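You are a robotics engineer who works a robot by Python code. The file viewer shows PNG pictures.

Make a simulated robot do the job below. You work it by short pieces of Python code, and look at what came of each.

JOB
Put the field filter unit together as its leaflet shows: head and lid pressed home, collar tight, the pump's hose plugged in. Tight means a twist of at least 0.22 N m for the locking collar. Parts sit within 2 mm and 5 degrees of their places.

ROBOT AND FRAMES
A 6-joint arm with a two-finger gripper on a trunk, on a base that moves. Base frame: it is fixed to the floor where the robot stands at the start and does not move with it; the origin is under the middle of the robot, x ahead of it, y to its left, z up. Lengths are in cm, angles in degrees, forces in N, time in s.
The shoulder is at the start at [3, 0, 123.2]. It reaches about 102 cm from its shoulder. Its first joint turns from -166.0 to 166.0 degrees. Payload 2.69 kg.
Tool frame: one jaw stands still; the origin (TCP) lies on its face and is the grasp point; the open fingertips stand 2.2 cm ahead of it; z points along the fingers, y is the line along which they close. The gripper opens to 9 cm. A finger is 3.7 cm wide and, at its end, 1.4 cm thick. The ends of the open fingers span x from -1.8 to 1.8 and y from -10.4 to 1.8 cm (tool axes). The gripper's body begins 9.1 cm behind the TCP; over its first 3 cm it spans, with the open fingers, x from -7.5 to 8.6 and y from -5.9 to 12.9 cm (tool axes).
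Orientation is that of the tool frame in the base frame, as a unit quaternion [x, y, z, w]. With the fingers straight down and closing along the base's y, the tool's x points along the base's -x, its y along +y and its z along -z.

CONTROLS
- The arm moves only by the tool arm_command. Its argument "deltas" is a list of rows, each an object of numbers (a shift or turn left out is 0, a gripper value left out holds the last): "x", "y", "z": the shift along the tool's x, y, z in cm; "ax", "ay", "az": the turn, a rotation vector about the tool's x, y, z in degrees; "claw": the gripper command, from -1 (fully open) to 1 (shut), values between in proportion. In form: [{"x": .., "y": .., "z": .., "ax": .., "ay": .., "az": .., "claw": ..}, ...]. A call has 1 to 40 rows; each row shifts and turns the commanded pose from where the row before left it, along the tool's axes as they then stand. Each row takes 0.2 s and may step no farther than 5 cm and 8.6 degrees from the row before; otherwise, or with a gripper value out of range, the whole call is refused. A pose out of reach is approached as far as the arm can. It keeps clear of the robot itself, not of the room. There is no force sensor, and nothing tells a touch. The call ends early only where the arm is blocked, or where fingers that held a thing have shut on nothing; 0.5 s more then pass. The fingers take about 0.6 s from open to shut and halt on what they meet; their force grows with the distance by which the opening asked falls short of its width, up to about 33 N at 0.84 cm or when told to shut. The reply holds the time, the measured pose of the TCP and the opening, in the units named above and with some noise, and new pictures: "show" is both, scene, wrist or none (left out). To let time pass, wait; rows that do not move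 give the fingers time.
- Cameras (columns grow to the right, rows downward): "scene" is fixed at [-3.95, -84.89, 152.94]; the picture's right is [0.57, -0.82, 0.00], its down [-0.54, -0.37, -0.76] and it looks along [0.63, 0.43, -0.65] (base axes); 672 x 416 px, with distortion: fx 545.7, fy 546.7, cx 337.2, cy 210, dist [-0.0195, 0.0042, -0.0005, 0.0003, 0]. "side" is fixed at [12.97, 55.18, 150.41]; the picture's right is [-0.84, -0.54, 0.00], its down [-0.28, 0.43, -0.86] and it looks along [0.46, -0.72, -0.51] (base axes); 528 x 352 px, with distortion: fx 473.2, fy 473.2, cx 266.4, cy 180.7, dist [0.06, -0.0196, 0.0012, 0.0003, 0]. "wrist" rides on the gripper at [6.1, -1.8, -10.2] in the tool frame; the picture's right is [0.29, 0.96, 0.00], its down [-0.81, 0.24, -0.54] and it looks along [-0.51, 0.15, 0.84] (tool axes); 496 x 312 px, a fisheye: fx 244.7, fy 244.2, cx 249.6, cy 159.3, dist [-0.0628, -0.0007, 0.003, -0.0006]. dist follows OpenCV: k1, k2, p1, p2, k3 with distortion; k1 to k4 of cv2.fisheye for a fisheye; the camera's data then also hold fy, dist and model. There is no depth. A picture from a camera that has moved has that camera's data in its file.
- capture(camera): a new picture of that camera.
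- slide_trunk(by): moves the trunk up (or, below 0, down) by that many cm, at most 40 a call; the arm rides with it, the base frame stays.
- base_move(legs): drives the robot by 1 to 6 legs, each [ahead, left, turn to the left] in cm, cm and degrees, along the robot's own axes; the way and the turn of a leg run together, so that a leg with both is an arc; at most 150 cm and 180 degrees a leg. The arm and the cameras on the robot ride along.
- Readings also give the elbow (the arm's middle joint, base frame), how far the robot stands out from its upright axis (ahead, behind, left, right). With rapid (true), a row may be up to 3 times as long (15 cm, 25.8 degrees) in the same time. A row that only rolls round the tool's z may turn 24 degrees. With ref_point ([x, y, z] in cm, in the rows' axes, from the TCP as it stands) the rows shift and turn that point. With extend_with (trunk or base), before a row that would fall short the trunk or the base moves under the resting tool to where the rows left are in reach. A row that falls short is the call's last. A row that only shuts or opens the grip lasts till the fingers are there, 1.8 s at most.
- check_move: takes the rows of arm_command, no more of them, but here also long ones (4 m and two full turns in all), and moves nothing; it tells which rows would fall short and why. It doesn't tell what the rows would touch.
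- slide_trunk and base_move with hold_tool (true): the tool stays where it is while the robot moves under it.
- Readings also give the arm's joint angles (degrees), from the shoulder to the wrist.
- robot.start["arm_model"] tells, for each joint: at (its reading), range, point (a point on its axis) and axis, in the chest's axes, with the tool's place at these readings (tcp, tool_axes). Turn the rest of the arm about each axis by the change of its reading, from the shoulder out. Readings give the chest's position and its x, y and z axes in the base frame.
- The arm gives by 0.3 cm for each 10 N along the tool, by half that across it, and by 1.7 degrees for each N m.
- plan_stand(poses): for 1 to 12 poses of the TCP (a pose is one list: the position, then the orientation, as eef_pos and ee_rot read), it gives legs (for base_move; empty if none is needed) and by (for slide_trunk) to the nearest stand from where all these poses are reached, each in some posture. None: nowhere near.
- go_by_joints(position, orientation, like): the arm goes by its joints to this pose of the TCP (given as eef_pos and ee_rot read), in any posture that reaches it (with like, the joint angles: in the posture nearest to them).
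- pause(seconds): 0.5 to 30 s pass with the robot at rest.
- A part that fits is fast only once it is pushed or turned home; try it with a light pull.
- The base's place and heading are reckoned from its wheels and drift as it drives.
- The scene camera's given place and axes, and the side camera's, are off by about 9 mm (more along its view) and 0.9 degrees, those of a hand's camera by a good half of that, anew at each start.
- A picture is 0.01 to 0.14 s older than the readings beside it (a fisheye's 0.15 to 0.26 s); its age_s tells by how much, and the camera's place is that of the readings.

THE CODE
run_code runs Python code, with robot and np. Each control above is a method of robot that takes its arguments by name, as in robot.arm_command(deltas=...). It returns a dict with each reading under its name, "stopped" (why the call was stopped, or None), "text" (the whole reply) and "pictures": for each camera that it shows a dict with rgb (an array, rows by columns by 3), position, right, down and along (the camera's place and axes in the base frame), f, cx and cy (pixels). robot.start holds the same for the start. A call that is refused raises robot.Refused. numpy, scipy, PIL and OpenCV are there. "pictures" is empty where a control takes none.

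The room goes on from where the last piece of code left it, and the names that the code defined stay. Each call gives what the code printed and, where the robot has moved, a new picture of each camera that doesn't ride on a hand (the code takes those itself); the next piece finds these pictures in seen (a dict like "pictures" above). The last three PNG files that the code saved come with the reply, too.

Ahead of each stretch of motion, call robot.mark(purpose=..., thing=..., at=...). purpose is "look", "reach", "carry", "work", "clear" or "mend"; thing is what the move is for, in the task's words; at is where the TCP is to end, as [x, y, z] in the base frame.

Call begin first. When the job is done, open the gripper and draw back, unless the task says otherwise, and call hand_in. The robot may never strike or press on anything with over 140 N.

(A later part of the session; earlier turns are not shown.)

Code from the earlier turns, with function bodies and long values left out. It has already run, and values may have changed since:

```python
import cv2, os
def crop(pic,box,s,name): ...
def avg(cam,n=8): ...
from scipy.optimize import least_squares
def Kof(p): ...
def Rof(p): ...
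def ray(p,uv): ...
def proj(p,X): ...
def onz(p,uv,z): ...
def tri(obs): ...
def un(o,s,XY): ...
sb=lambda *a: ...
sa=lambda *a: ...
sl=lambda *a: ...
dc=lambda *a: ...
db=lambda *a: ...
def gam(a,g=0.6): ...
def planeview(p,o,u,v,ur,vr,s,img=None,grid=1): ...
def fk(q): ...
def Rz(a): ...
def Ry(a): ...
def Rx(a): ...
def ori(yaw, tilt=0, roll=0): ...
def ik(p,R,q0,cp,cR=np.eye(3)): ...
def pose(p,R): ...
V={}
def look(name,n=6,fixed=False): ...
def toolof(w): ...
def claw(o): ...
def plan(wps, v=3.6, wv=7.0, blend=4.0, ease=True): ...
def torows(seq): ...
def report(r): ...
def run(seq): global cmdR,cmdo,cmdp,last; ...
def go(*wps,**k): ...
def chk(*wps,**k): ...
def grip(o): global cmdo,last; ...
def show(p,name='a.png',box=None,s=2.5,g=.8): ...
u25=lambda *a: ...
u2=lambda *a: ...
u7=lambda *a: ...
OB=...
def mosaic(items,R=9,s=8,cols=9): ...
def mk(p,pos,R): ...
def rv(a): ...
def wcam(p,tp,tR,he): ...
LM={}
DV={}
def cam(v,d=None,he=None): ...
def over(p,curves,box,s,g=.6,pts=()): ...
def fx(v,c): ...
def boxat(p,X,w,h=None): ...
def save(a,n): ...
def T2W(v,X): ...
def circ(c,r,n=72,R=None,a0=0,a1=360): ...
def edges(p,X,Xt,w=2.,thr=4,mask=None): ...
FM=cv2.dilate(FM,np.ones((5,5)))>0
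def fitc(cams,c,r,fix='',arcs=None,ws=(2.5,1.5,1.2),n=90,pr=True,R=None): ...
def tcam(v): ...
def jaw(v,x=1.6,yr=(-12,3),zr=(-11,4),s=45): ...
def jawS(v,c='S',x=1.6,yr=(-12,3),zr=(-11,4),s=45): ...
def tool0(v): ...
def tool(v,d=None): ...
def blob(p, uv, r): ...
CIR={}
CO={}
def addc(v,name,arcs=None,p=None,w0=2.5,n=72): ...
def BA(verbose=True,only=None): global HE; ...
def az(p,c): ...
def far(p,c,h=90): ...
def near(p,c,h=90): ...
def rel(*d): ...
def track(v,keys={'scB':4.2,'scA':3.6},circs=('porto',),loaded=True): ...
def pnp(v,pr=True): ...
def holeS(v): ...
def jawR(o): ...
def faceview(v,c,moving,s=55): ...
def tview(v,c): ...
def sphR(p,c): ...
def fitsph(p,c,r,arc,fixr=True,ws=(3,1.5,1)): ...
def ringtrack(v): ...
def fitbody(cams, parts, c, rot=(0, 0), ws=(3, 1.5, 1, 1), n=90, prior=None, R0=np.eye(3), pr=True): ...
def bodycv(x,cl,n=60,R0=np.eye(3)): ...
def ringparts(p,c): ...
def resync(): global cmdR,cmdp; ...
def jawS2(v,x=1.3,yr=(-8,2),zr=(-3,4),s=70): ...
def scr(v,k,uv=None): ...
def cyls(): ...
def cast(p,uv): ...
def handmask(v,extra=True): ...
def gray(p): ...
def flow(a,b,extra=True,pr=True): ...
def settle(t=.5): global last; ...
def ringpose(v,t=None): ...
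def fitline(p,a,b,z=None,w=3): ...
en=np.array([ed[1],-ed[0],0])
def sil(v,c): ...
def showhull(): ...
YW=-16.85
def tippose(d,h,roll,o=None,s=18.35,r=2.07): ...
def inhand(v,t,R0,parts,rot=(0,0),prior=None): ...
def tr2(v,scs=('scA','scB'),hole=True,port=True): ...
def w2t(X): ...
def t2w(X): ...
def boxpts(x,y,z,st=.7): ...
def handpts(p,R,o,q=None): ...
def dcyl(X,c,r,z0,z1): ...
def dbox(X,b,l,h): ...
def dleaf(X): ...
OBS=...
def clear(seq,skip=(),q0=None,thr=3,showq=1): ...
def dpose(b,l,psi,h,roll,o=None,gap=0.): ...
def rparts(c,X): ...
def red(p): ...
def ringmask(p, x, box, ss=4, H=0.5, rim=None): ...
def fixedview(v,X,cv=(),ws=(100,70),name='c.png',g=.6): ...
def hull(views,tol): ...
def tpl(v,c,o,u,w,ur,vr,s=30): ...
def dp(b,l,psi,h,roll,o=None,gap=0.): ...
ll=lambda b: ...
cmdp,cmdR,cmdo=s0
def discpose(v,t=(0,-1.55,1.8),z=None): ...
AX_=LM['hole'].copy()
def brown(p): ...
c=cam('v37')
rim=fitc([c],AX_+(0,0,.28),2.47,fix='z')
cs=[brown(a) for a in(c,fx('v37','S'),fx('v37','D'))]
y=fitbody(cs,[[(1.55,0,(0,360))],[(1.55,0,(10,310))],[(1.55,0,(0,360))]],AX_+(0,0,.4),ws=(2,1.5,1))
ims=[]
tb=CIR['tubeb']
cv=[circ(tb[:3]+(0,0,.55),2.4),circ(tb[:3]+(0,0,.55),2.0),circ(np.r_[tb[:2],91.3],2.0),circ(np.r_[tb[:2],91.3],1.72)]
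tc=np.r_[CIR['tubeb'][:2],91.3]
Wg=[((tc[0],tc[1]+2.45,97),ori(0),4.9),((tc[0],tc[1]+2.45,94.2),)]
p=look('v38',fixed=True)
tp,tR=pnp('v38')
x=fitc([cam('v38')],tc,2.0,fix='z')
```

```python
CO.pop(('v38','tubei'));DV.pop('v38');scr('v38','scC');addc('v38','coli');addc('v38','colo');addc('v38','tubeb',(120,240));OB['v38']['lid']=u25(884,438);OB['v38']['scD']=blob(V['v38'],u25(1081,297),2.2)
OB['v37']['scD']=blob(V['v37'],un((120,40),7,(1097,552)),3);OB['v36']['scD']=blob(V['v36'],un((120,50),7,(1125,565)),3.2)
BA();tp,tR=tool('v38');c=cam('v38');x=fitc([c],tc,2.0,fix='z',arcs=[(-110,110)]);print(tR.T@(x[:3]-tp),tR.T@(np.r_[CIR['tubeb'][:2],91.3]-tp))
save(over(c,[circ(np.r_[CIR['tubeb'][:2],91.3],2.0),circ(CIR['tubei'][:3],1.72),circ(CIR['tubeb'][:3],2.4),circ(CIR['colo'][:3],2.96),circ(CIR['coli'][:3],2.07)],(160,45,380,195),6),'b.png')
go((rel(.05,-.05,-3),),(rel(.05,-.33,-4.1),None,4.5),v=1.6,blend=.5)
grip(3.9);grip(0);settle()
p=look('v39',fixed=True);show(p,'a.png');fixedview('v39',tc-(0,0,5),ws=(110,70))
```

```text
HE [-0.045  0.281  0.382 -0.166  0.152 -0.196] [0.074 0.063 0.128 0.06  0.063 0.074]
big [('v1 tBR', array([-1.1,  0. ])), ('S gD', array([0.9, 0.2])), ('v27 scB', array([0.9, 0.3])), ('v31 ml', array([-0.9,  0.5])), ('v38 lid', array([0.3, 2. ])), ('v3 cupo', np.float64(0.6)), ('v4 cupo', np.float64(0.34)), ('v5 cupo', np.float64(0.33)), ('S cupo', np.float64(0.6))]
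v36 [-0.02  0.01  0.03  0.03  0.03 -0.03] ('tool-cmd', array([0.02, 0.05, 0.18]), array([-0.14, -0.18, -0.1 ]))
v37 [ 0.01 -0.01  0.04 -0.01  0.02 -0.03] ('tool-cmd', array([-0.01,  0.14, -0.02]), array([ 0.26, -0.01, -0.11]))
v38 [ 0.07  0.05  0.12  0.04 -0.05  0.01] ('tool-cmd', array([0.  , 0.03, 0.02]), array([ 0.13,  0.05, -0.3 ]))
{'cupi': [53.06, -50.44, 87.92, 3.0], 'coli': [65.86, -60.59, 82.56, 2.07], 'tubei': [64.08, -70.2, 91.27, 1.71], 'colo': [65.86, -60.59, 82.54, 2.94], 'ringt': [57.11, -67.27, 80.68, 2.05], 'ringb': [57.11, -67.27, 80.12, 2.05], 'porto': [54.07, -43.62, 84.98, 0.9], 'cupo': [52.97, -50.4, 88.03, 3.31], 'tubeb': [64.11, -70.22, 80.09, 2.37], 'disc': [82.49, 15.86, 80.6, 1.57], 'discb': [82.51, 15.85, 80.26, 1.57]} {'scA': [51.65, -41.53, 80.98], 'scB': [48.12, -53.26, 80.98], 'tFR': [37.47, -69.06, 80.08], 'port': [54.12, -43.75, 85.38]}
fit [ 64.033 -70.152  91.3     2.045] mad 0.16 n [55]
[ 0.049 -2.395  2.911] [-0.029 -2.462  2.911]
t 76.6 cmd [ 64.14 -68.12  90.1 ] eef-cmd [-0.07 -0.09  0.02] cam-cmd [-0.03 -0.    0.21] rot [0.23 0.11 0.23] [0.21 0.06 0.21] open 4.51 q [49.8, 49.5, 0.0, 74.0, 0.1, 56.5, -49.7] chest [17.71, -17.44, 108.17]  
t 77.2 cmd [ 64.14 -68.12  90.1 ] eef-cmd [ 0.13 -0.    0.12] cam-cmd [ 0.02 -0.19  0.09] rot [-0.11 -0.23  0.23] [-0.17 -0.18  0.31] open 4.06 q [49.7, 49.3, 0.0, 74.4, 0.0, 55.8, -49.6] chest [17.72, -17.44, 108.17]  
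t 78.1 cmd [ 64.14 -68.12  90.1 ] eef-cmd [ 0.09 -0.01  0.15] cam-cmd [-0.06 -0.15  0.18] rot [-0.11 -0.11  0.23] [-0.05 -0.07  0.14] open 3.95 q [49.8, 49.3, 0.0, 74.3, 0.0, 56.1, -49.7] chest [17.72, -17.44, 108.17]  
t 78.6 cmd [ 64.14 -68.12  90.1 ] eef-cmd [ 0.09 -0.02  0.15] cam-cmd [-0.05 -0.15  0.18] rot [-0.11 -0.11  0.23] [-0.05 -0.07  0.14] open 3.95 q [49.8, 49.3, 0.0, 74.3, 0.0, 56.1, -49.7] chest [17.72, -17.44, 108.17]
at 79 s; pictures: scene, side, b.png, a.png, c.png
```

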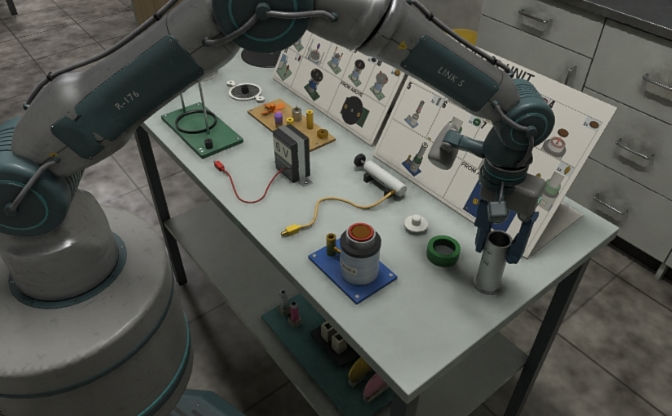

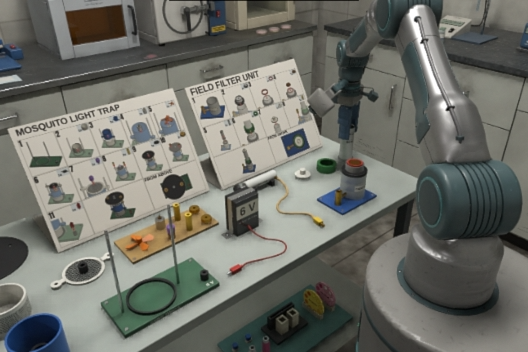

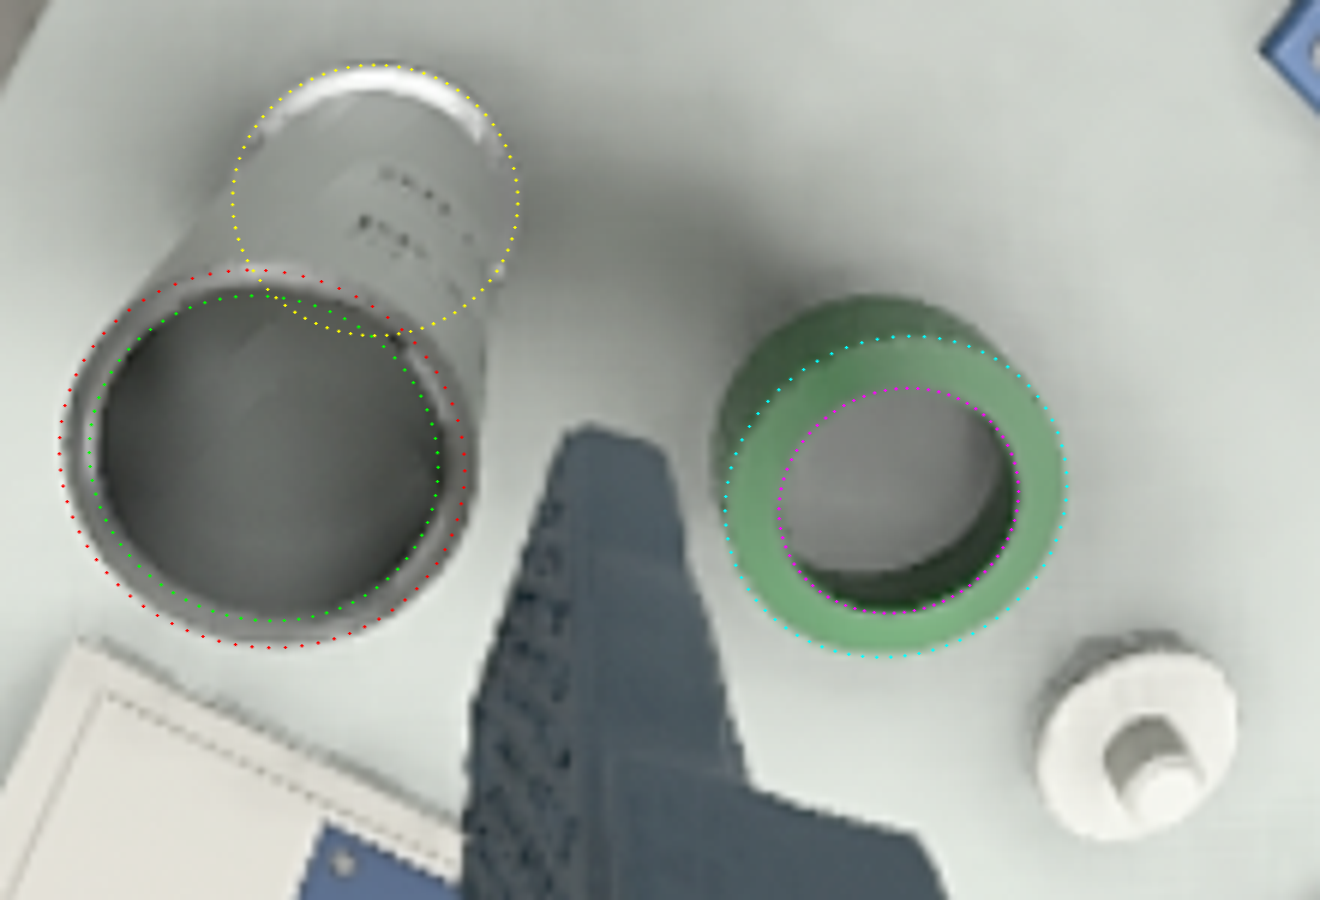

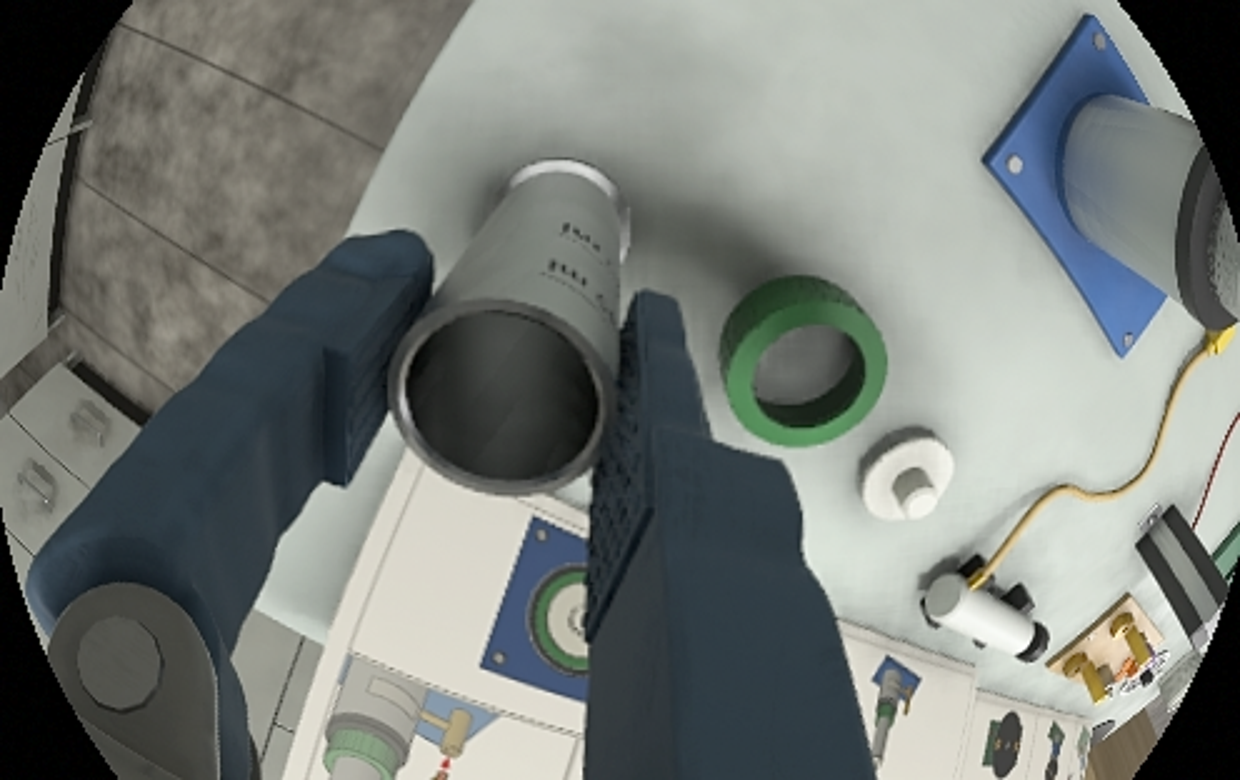

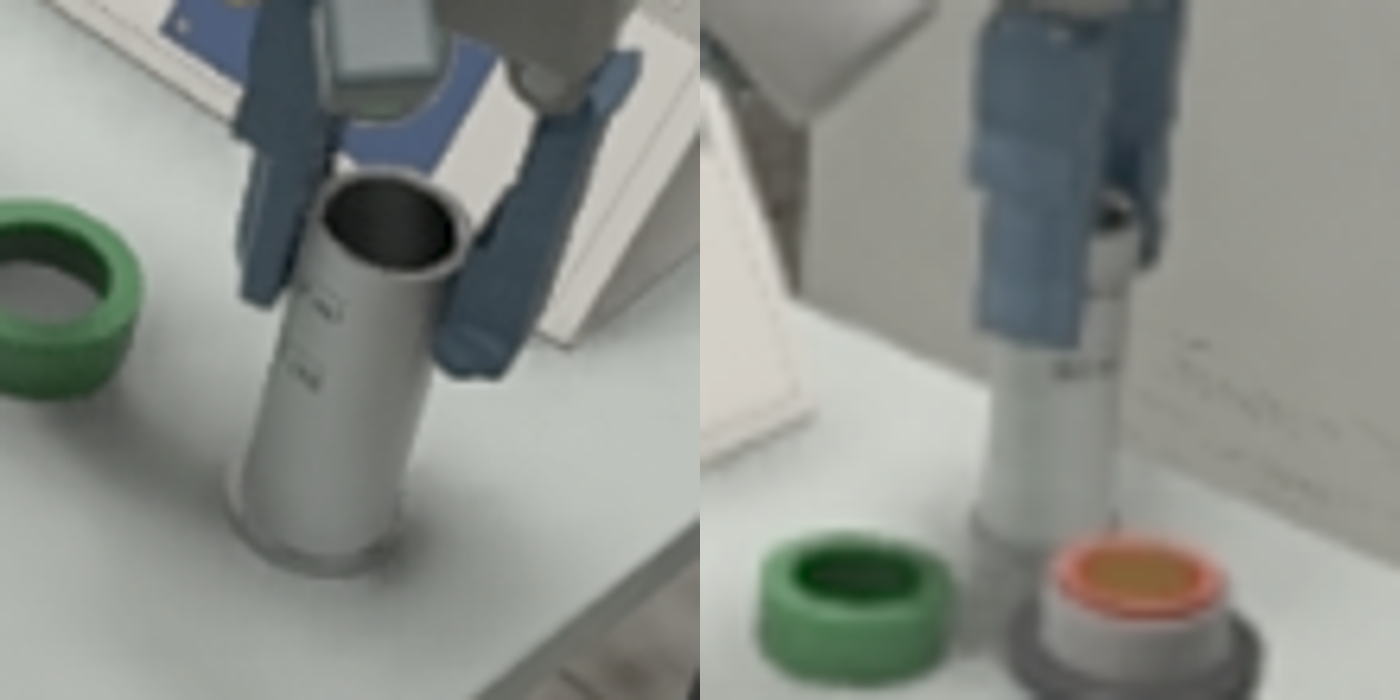

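```python
AX_=LM['hole'].copy();p=V['v39'];p['loaded']=True
scr('v39','scB');scr('v39','scC');addc('v39','coli');addc('v39','colo');tp,tR=pnp('v39')
tubeB=tR.T@(np.r_[CIR['tubeb'][:2],80.14]-tp);print(tubeB)
t=np.array([AX_[0]+tubeB[0],AX_[1]-tubeB[1]-.05,90.8+tubeB[2]+.55])
robot.mark(purpose='carry',thing='funnel tube',at=list(t-(0,0,.55)))
go((rel(0,0,5),),((61.5,-63.5,103.2),),(t+(0,0,1.4),),(t,),v=3,blend=2.5)
settle();p=look('v40',10,fixed=True);show(p,'a.png');show(p,'b.png',(150,20,300,130),8);fixedview('v40',AX_+(0,0,4),ws=(100,66))
```

```text
v39 tool [ 64.05 -68.17  90.15] -cmd [-0.09 -0.05  0.05] [-0.07 -0.1   0.16] d [-0.11  0.04 -0.11  0.01 -0.01 -0.02] maxres 2.3
[-0.033 -2.041 10.011]
t 81.6 cmd [ 53.02 -48.5  101.36] eef-cmd [-0.15 -0.01  0.1 ] cam-cmd [-0.17  0.    0.3 ] rot [-0.11  0.    0.23] [ 0.02 -0.04  0.16] open 3.95 q [44.4, 14.1, 0.0, 116.1, 0.0, 49.6, -44.3] chest [17.49, -17.26, 108.15]  
t 82.1 cmd [ 53.02 -48.5  101.36] eef-cmd [-0.15 -0.01  0.13] cam-cmd [-0.17  0.01  0.33] rot [-0.23 -0.11  0.23] [-0.03 -0.06  0.16] open 3.95 q [44.4, 14.1, 0.0, 116.1, 0.0, 49.6, -44.3] chest [17.48, -17.24, 108.15]
at 82 s; pictures: scene, side, a.png, b.png, c.png
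```

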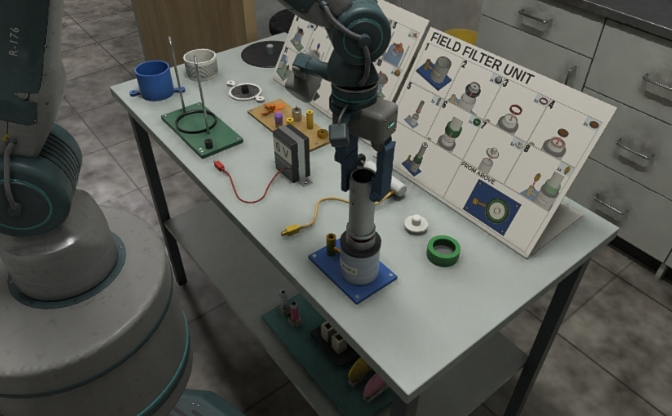

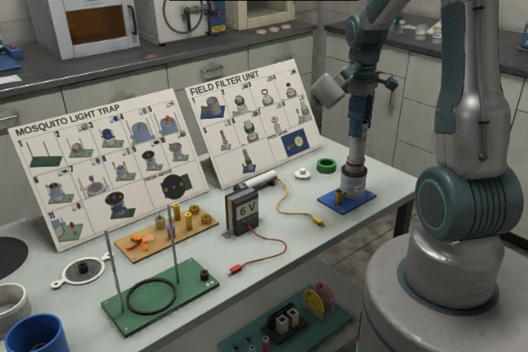

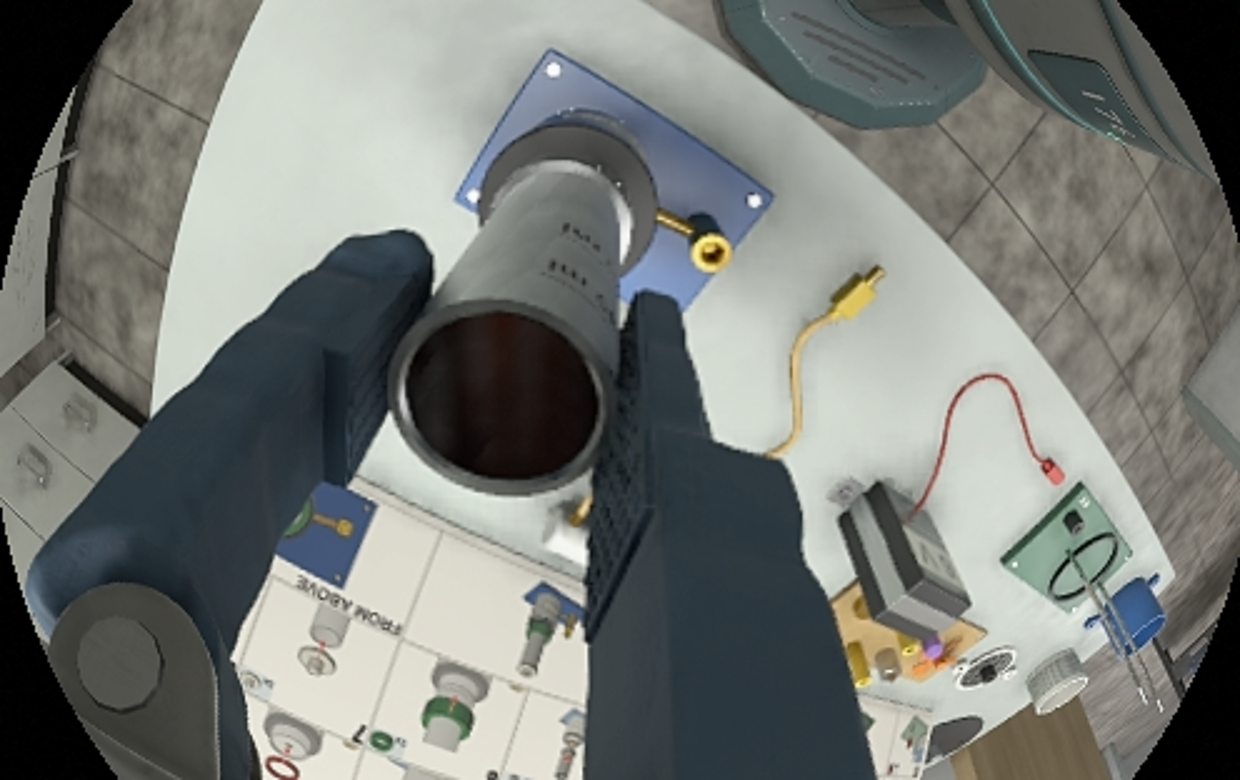

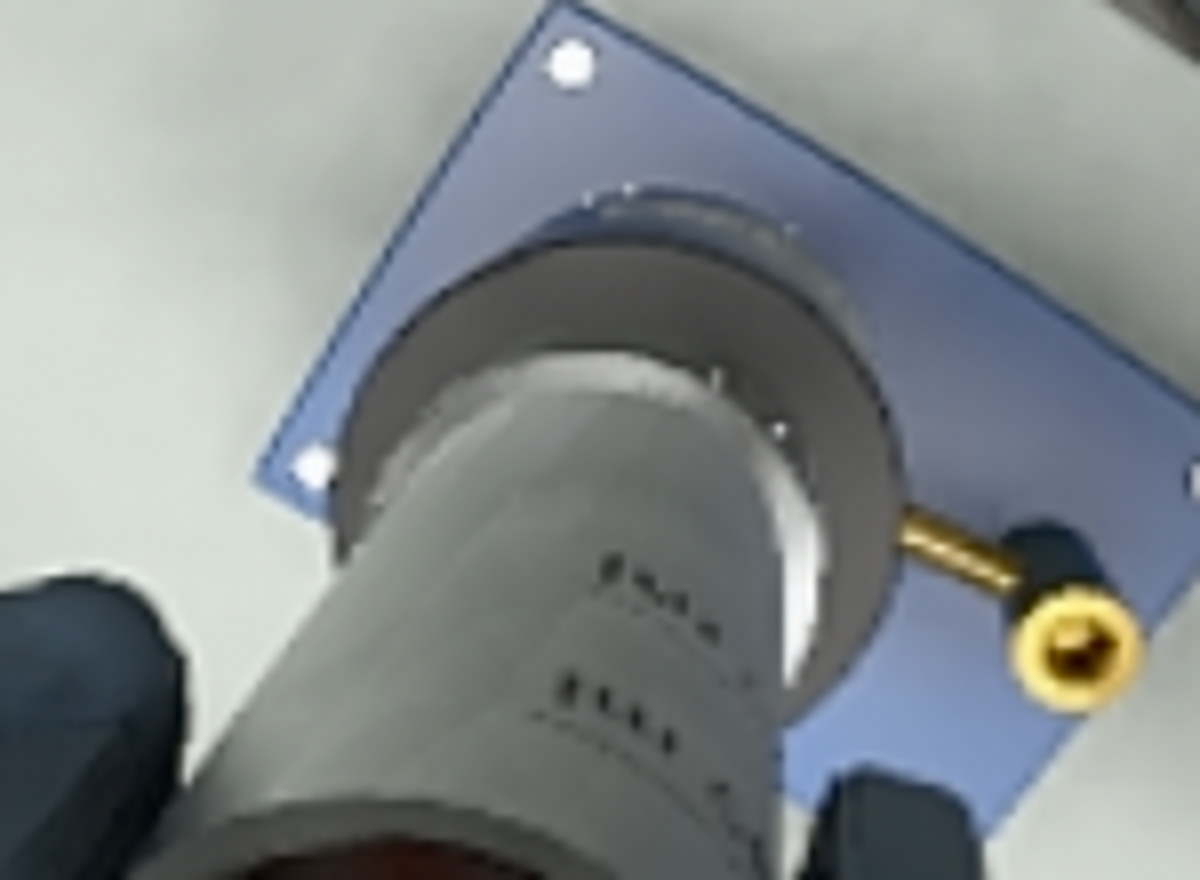

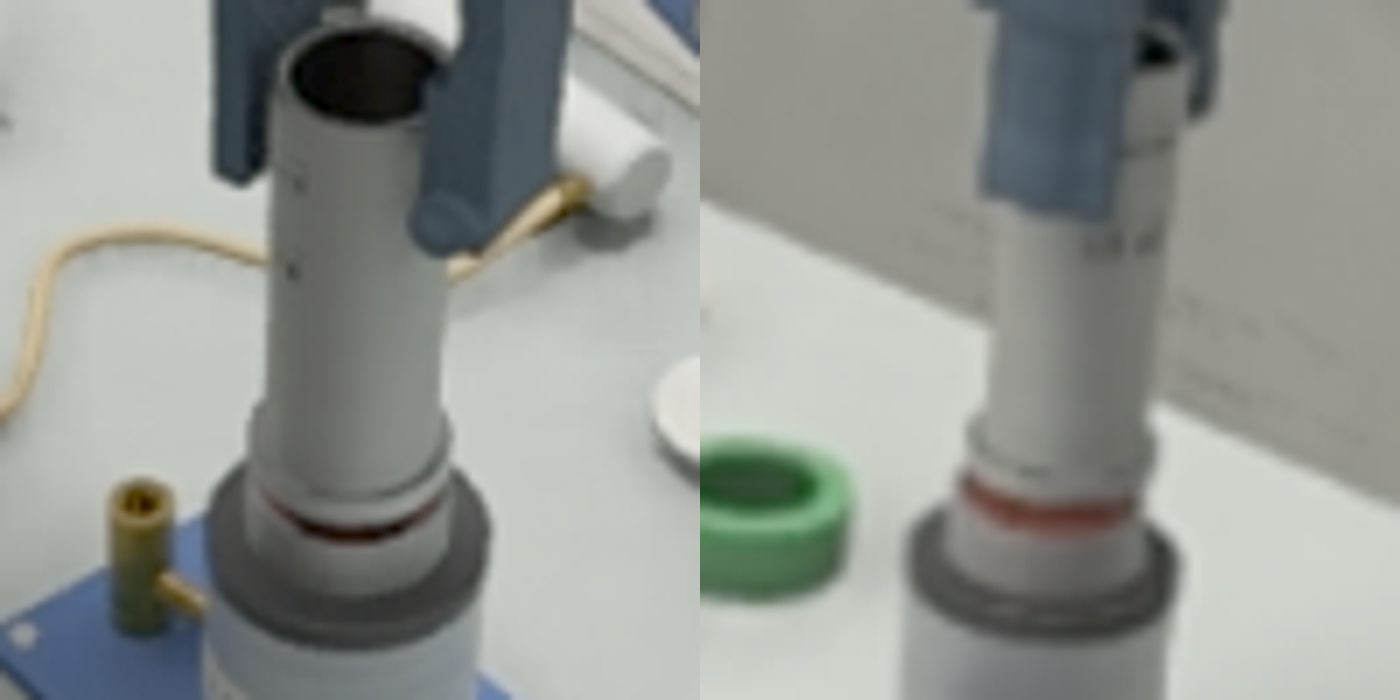

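```python
def silpts(p,c,a,r,s,side):
    n=np.cross(a,c-p['position']);dist=np.linalg.norm(n);n/=dist;m=np.cross(a,n);m*=np.sign(m@(p['position']-c));k=r/dist
    return c+np.outer(s,a)+r*(side*np.sqrt(1-k*k)*n+k*m)
def fitcyl(items,c,r,tilt=(0,0),fixtilt=False,ws=(2,1.2,1),pr=True):
    # items: (cam, (s0,s1) left, (s0,s1) right)
    x=np.r_[c[0],c[1],tilt,[r]*len(items)].astype(float);z=c[2]
    un_=lambda y:(np.array([y[0],y[1],z]),rv([-y[3],y[2],0])[:,2])
    for w in ws:
        E=[];cc,a=un_(x)
        for i,(p,l,rr) in enumerate(items):
            for side,sr in((1,l),(-1,rr)):
                s=np.linspace(*sr,25);X=silpts(p,cc,a,x[4+i],s,side);e,nn,ok=edges(p,X,X+.01*a,w,thr=2,mask=FM if p['model']=='fisheye' else None);E.append((p,i,side,s[ok],e,nn))
        def f(y):
            cc,a=un_(y);return np.concatenate([((proj(p,silpts(p,cc,a,y[4+i],s,sd))-e)*nn).sum(1) for p,i,sd,s,e,nn in E]+[(y[4:]-r)*3,(y[2:4]-tilt)*(100 if fixtilt else .01)])
        s_=least_squares(f,x,loss='soft_l1',f_scale=.25);x=s_.x
    if pr: print('cyl',(x[:2]-AX_[:2]).round(2),'lean x,y',x[2:4].round(2),'r',x[4:].round(2),'mad',np.median(abs(s_.fun)).round(2))
    return x
tp,tR=tr2('v40',hole=False);c=cam('v40');print('kin',tp+tR@tubeB-AX_)
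s,d=fx('v40','S'),fx('v40','D')
hb=fitcyl([(fx('v38','S'),(0,.6),(0,.6)),(fx('v28','D'),(0,.5),(0,.5))],AX_-(0,0,1.3),2.45,fixtilt=True)
hc=fitcyl([(fx('v38','S'),(0,3),(0,3)),(fx('v28','D'),(0,2),(0,2))],AX_-(0,0,8.5),3.3,fixtilt=True)
x=fitcyl([(s,(1.5,8),(1.5,6.5)),(d,(1.3,6),(1.5,8))],tp+tR@tubeB,2.0)
x=fitcyl([(s,(1.5,8),(1.5,6.5)),(d,(1.3,6),(1.5,8)),(c,(1.5,7.5),(1.5,7))],tp+tR@tubeB,2.0)
for v in('v39','v40'):
    y=fitc([cam(v)],T2W(v,tubeB-(0,0,.55)),2.4,fix='zr',arcs=[(80,260)]);print(tool(v)[1].T@(y[:3]-tool(v)[0]),y[:3]-AX_)
hf=fitc([c],AX_-(0,0,2.1),3.5,fix='z',arcs=[(90,260)]);print(hf[:3]-AX_)
y=fitc([s,d],tp+tR@tubeB,2.38,fix='xyr',arcs=[near(s,AX_,60),near(d,AX_,60)]);print(y[2]-AX_[2])
```

```text
v40 tool [ 52.84 -48.5  101.65] -cmd [-0.18  0.    0.29] [-0.14 -0.08  0.22] d [-0.02  0.    0.05 -0.01  0.01  0.02] maxres 1.0
kin [-0.155 -0.071  1.262]
cyl [-0.05 -0.05] lean x,y [ 0. -0.] r [2.12 2.48] mad 0.09
cyl [-0.05  0.03] lean x,y [-0.  0.] r [3.44 3.4 ] mad 0.13
cyl [-0.21 -0.05] lean x,y [0.38 0.11] r [2.04 2.03] mad 0.12
cyl [-0.22 -0.05] lean x,y [0.53 0.37] r [2.03 2.03 2.02] mad 0.12
fit [ 64.035 -70.109  80.69    2.4  ] mad 0.19 n [42]
[ 0.041 -1.931  9.461] [ 10.985 -19.614  -9.689]
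fit [ 52.814 -50.457  92.191   2.4  ] mad 0.16 n [44]
[ 0.047 -1.932  9.461] [-0.236  0.038  1.812]
fit [ 53.119 -50.406  88.279   3.565] mad 0.09 n [43]
[ 0.069  0.089 -2.1  ]
fit [ 52.895 -50.567  91.427   2.38 ] mad 0.21 n [30, 30]
1.0483441681566035
at 82 s; pictures: none, as the robot has not moved
```

```python
def tubemeas(v):
    tp,tR=tr2(v,hole=False);c=cam(v);s,d=fx(v,'S'),fx(v,'D');B=tp+tR@tubeB;print('kin',B-AX_)
    fitcyl([(s,(1.5,8),(1.5,6.5)),(d,(1.3,6),(1.5,8))],B,2.0)
    y=fitc([c],T2W(v,tubeB-(0,0,.55)),2.4,fix='zr',arcs=[(80,260)],pr=False);hf=fitc([c],AX_-(0,0,2.1),3.53,fix='zr',arcs=[(90,260)],pr=False);print('W rel',y[:2]-hf[:2],tR.T@(y[:3]-tp))
go((rel(.19,.05,-.55),),v=.22,ease=False);settle()
p=look('v41',10,fixed=True);tubemeas('v41');fixedview('v41',AX_+(0,0,1),ws=(56,36))
```

```text
t 83.0 cmd [ 53.21 -48.45 100.81] eef-cmd [-0.15  0.09  0.13] cam-cmd [-0.    0.05  0.35] rot [-0.23 -0.11  0.23] [-0.12 -0.15  0.14] open 3.95 q [44.0, 14.7, 0.0, 116.3, 0.0, 48.7, -43.9] chest [17.48, -17.24, 108.15]  
t 83.5 cmd [ 53.21 -48.45 100.81] eef-cmd [-0.16  0.09  0.14] cam-cmd [-0.01  0.05  0.36] rot [-0.23 -0.11  0.23] [-0.12 -0.15  0.14] open 3.95 q [44.0, 14.7, 0.0, 116.3, 0.0, 48.8, -43.9] chest [17.48, -17.24, 108.15]  
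v41 tool [ 53.16 -48.37 101.09] -cmd [-0.05  0.09  0.28] [-0.17 -0.13  0.17] d [ 0.03  0.02  0.03  0.01 -0.   -0.01] maxres 1.0
kin [0.168 0.059 0.71 ]
cyl [0.09 0.11] lean x,y [0.65 0.18] r [2.04 2.04] mad 0.11
W rel [-0.026  0.045] [ 0.137 -1.997  9.46 ]
at 84 s; pictures: scene, side, c.png
```

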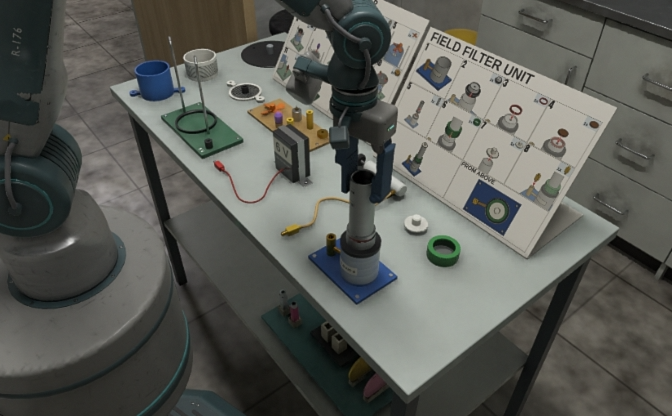

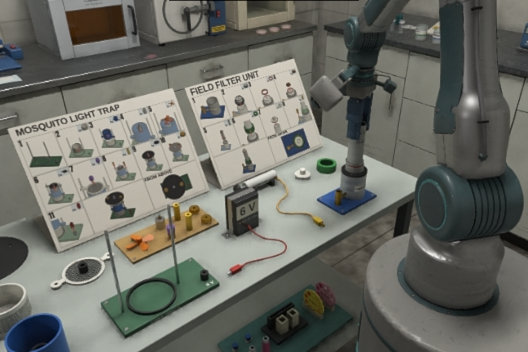

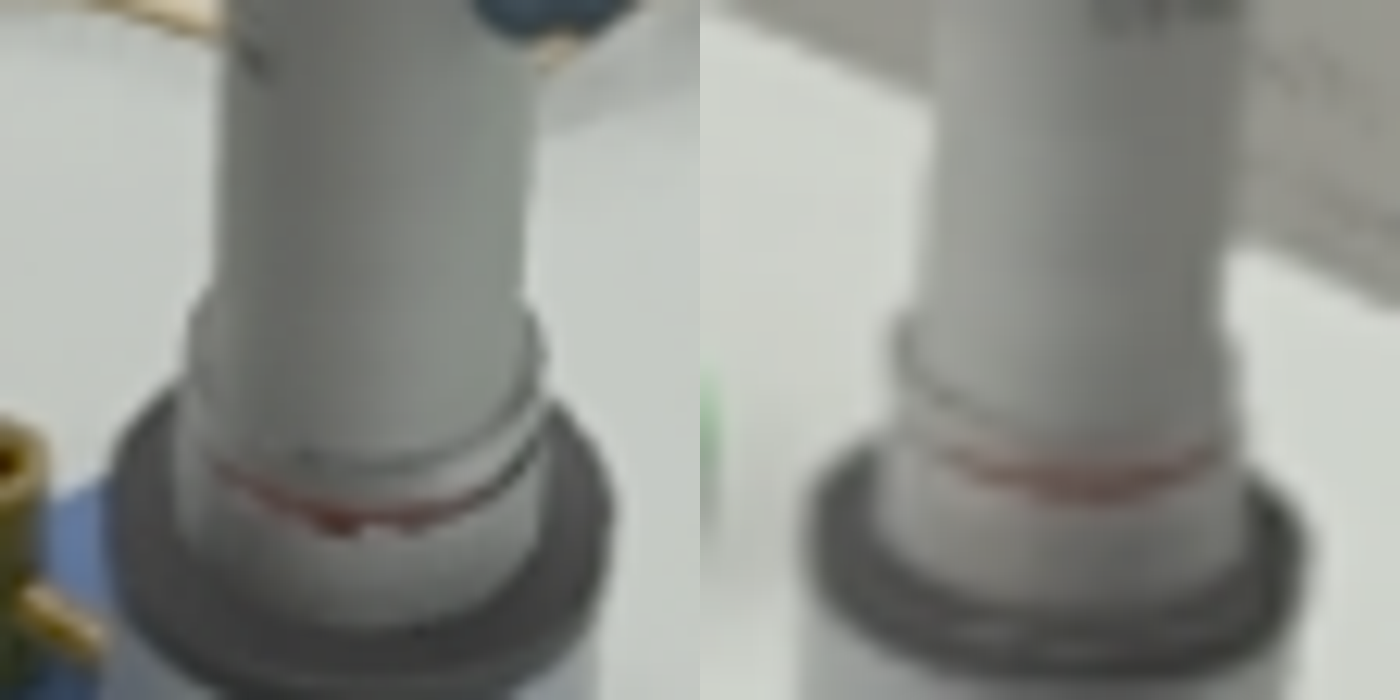

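```python
import inspect
show(V['v41'],'a.png');fixedview('v41',AX_+(0,0,4),[circ(AX_+(0,0,.28),2.45)] if False else []);tubemeas('v41');print(OBS.keys());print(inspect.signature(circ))
```

```text
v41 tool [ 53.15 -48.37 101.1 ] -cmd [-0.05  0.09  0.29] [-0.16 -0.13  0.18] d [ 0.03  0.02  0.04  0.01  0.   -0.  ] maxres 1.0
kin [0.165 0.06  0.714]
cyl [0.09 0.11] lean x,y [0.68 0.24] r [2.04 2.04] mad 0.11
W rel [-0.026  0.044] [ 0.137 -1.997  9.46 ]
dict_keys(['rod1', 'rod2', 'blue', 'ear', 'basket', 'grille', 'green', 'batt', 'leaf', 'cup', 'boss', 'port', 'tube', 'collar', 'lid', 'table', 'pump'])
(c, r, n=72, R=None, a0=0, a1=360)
at 84 s; pictures: a.png, c.png
```

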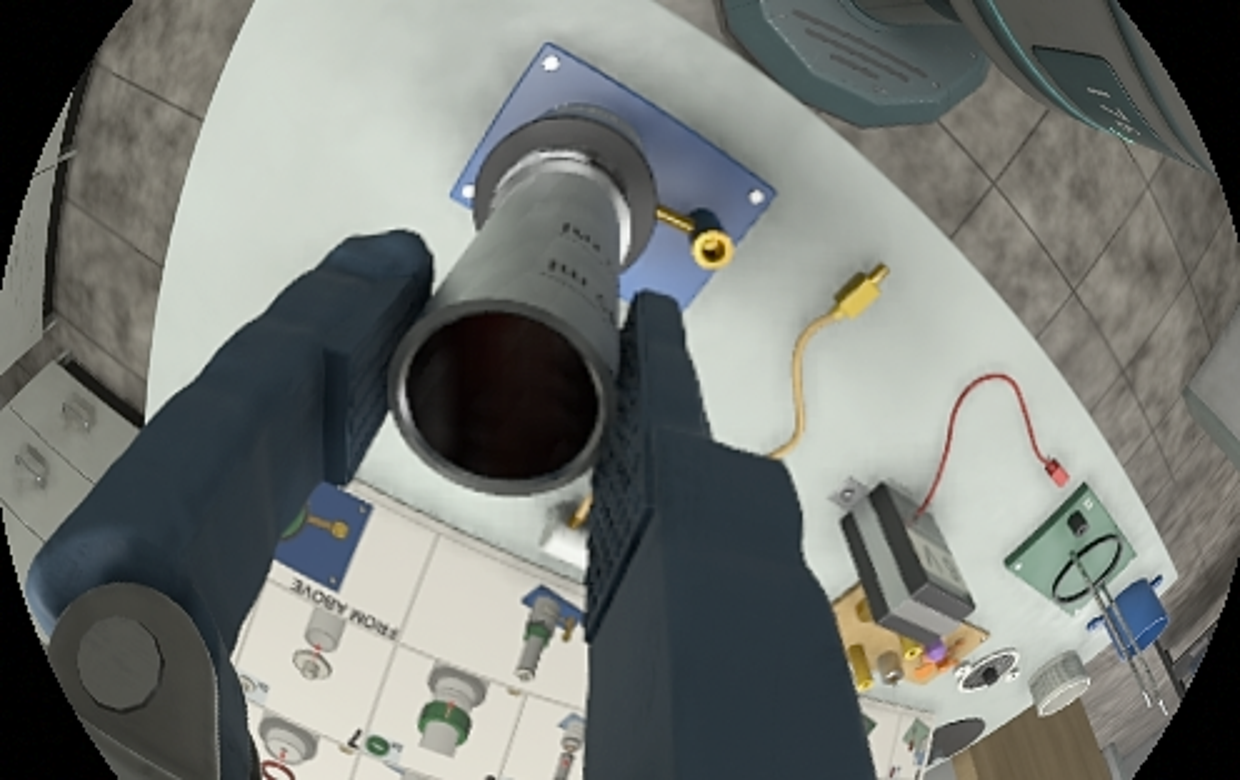

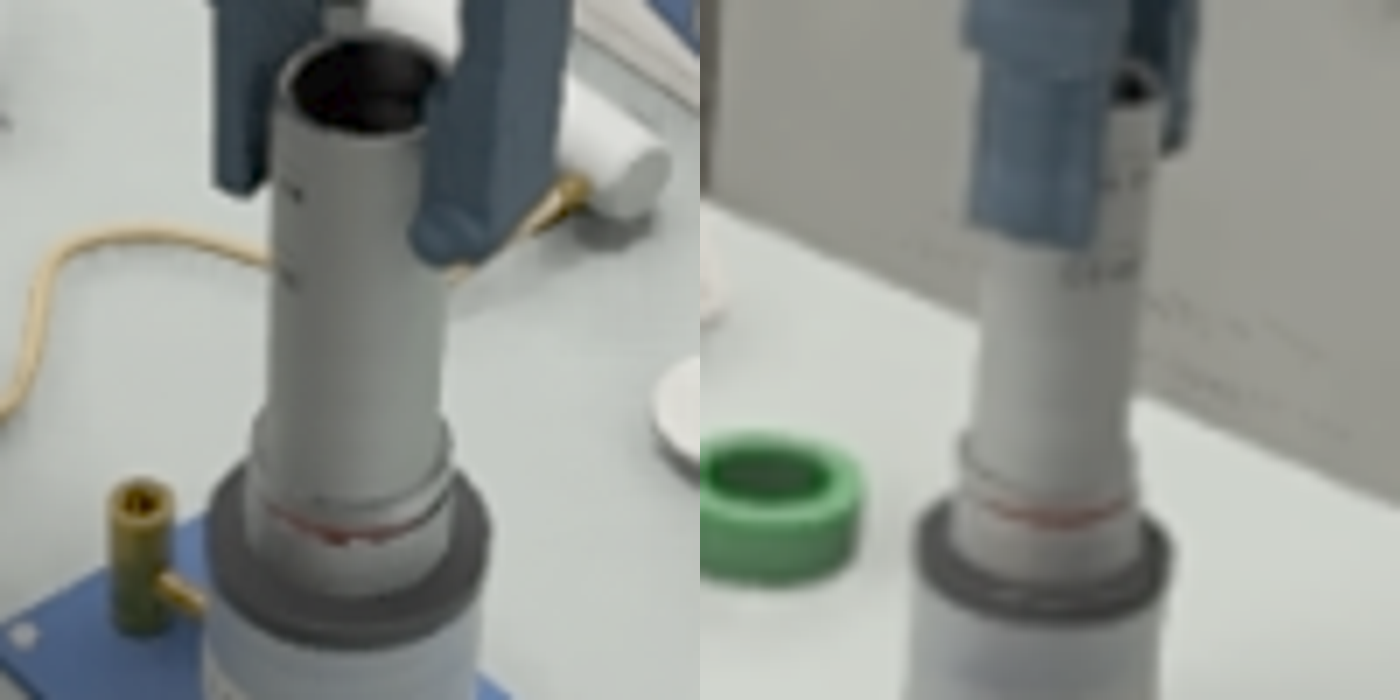

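```python
tgt=rel(-.06,-.05,-.42)
robot.mark(purpose='carry',thing='funnel tube',at=list(map(float,tgt)))
go((tgt,),v=.25);settle();look('v42',6,fixed=True);tubemeas('v42');fixedview('v42',AX_+(0,0,1),ws=(60,44))
```

```text
t 84.5 cmd [ 53.15 -48.5  100.39] eef-cmd [-0.12  0.12  0.2 ] cam-cmd [-0.1   0.16  0.43] rot [-0.23  0.    0.23] [-0.08 -0.05  0.1 ] open 3.95 q [44.0, 14.9, 0.0, 116.5, -0.1, 48.4, -43.9] chest [17.46, -17.35, 108.26]  
t 85.0 cmd [ 53.15 -48.5  100.39] eef-cmd [-0.12  0.11  0.2 ] cam-cmd [-0.1   0.15  0.43] rot [-0.23  0.    0.23] [-0.07 -0.06  0.1 ] open 3.95 q [44.1, 15.0, 0.0, 116.5, 0.0, 48.4, -43.9] chest [17.44, -17.34, 108.26]  
v42 tool [ 53.09 -48.36 100.77] -cmd [-0.05  0.15  0.38] [-0.15 -0.05  0.17] d [ 0.06  0.01  0.06 -0.   -0.02  0.  ] maxres 0.7
kin [0.091 0.07  0.382]
cyl [0.01 0.06] lean x,y [0.11 0.86] r [2.02 2.03] mad 0.1
W rel [-0.038  0.094] [ 0.053 -1.947  9.461]
at 85 s; pictures: scene, side, c.png
```

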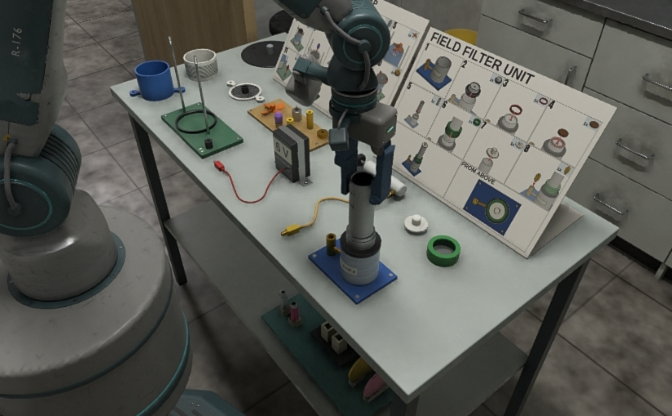

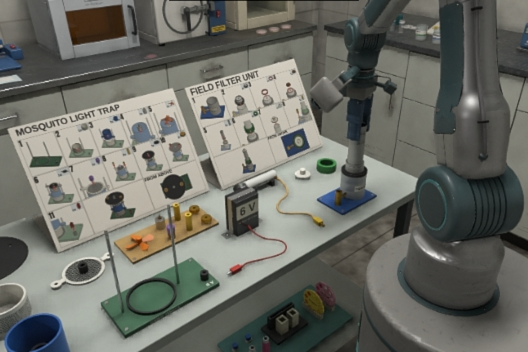

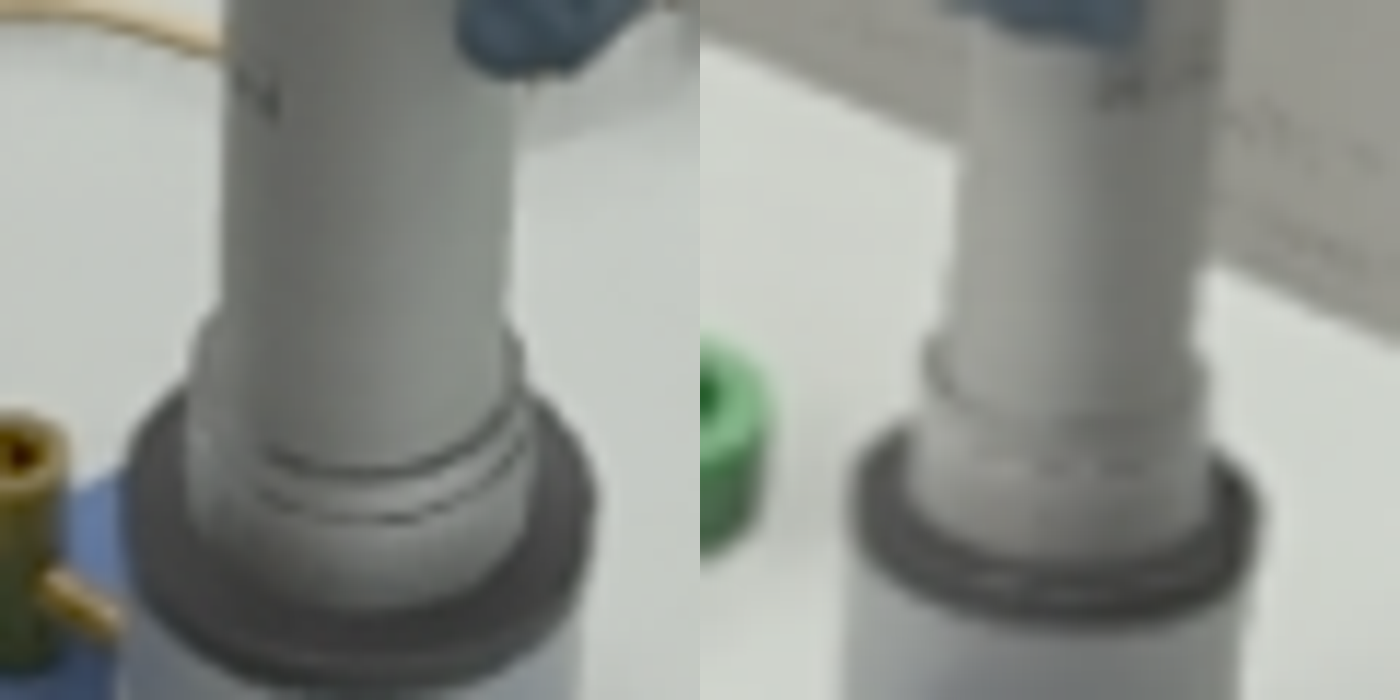

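```python
robot.mark(purpose='clear',thing='funnel tube',at=[53.15,-48.0,106.0])
grip(4.9)
go((rel(0,.35,.3),),(rel(0,.45,5.6),None,5.6),v=2.0,blend=.3)
look('v43',6,fixed=True);show(V['v43'],'a.png');fixedview('v43',AX_+(0,0,6))
OBS['tube']=lambda X:dcyl(X,AX_,2,90,102)
```

```text
t 85.8 cmd [ 53.15 -48.5  100.39] eef-cmd [-0.12  0.23  0.05] cam-cmd [0.04 0.06 0.19] rot [-0.11  0.    0.23] [0.01 0.07 0.11] open 4.87 q [44.0, 15.1, 0.0, 116.6, 0.0, 48.1, -43.9] chest [17.5, -17.39, 108.25]  
t 87.3 cmd [ 53.15 -48.05 105.99] eef-cmd [-0.25  0.1  -0.05] cam-cmd [-0.09  0.05  0.17] rot [0.   0.11 0.23] [0.13 0.16 0.19] open 5.65 q [43.7, 10.6, 0.0, 113.1, 0.0, 56.3, -43.6] chest [17.49, -17.38, 108.25]
at 87 s; pictures: scene, side, a.png, c.png
```

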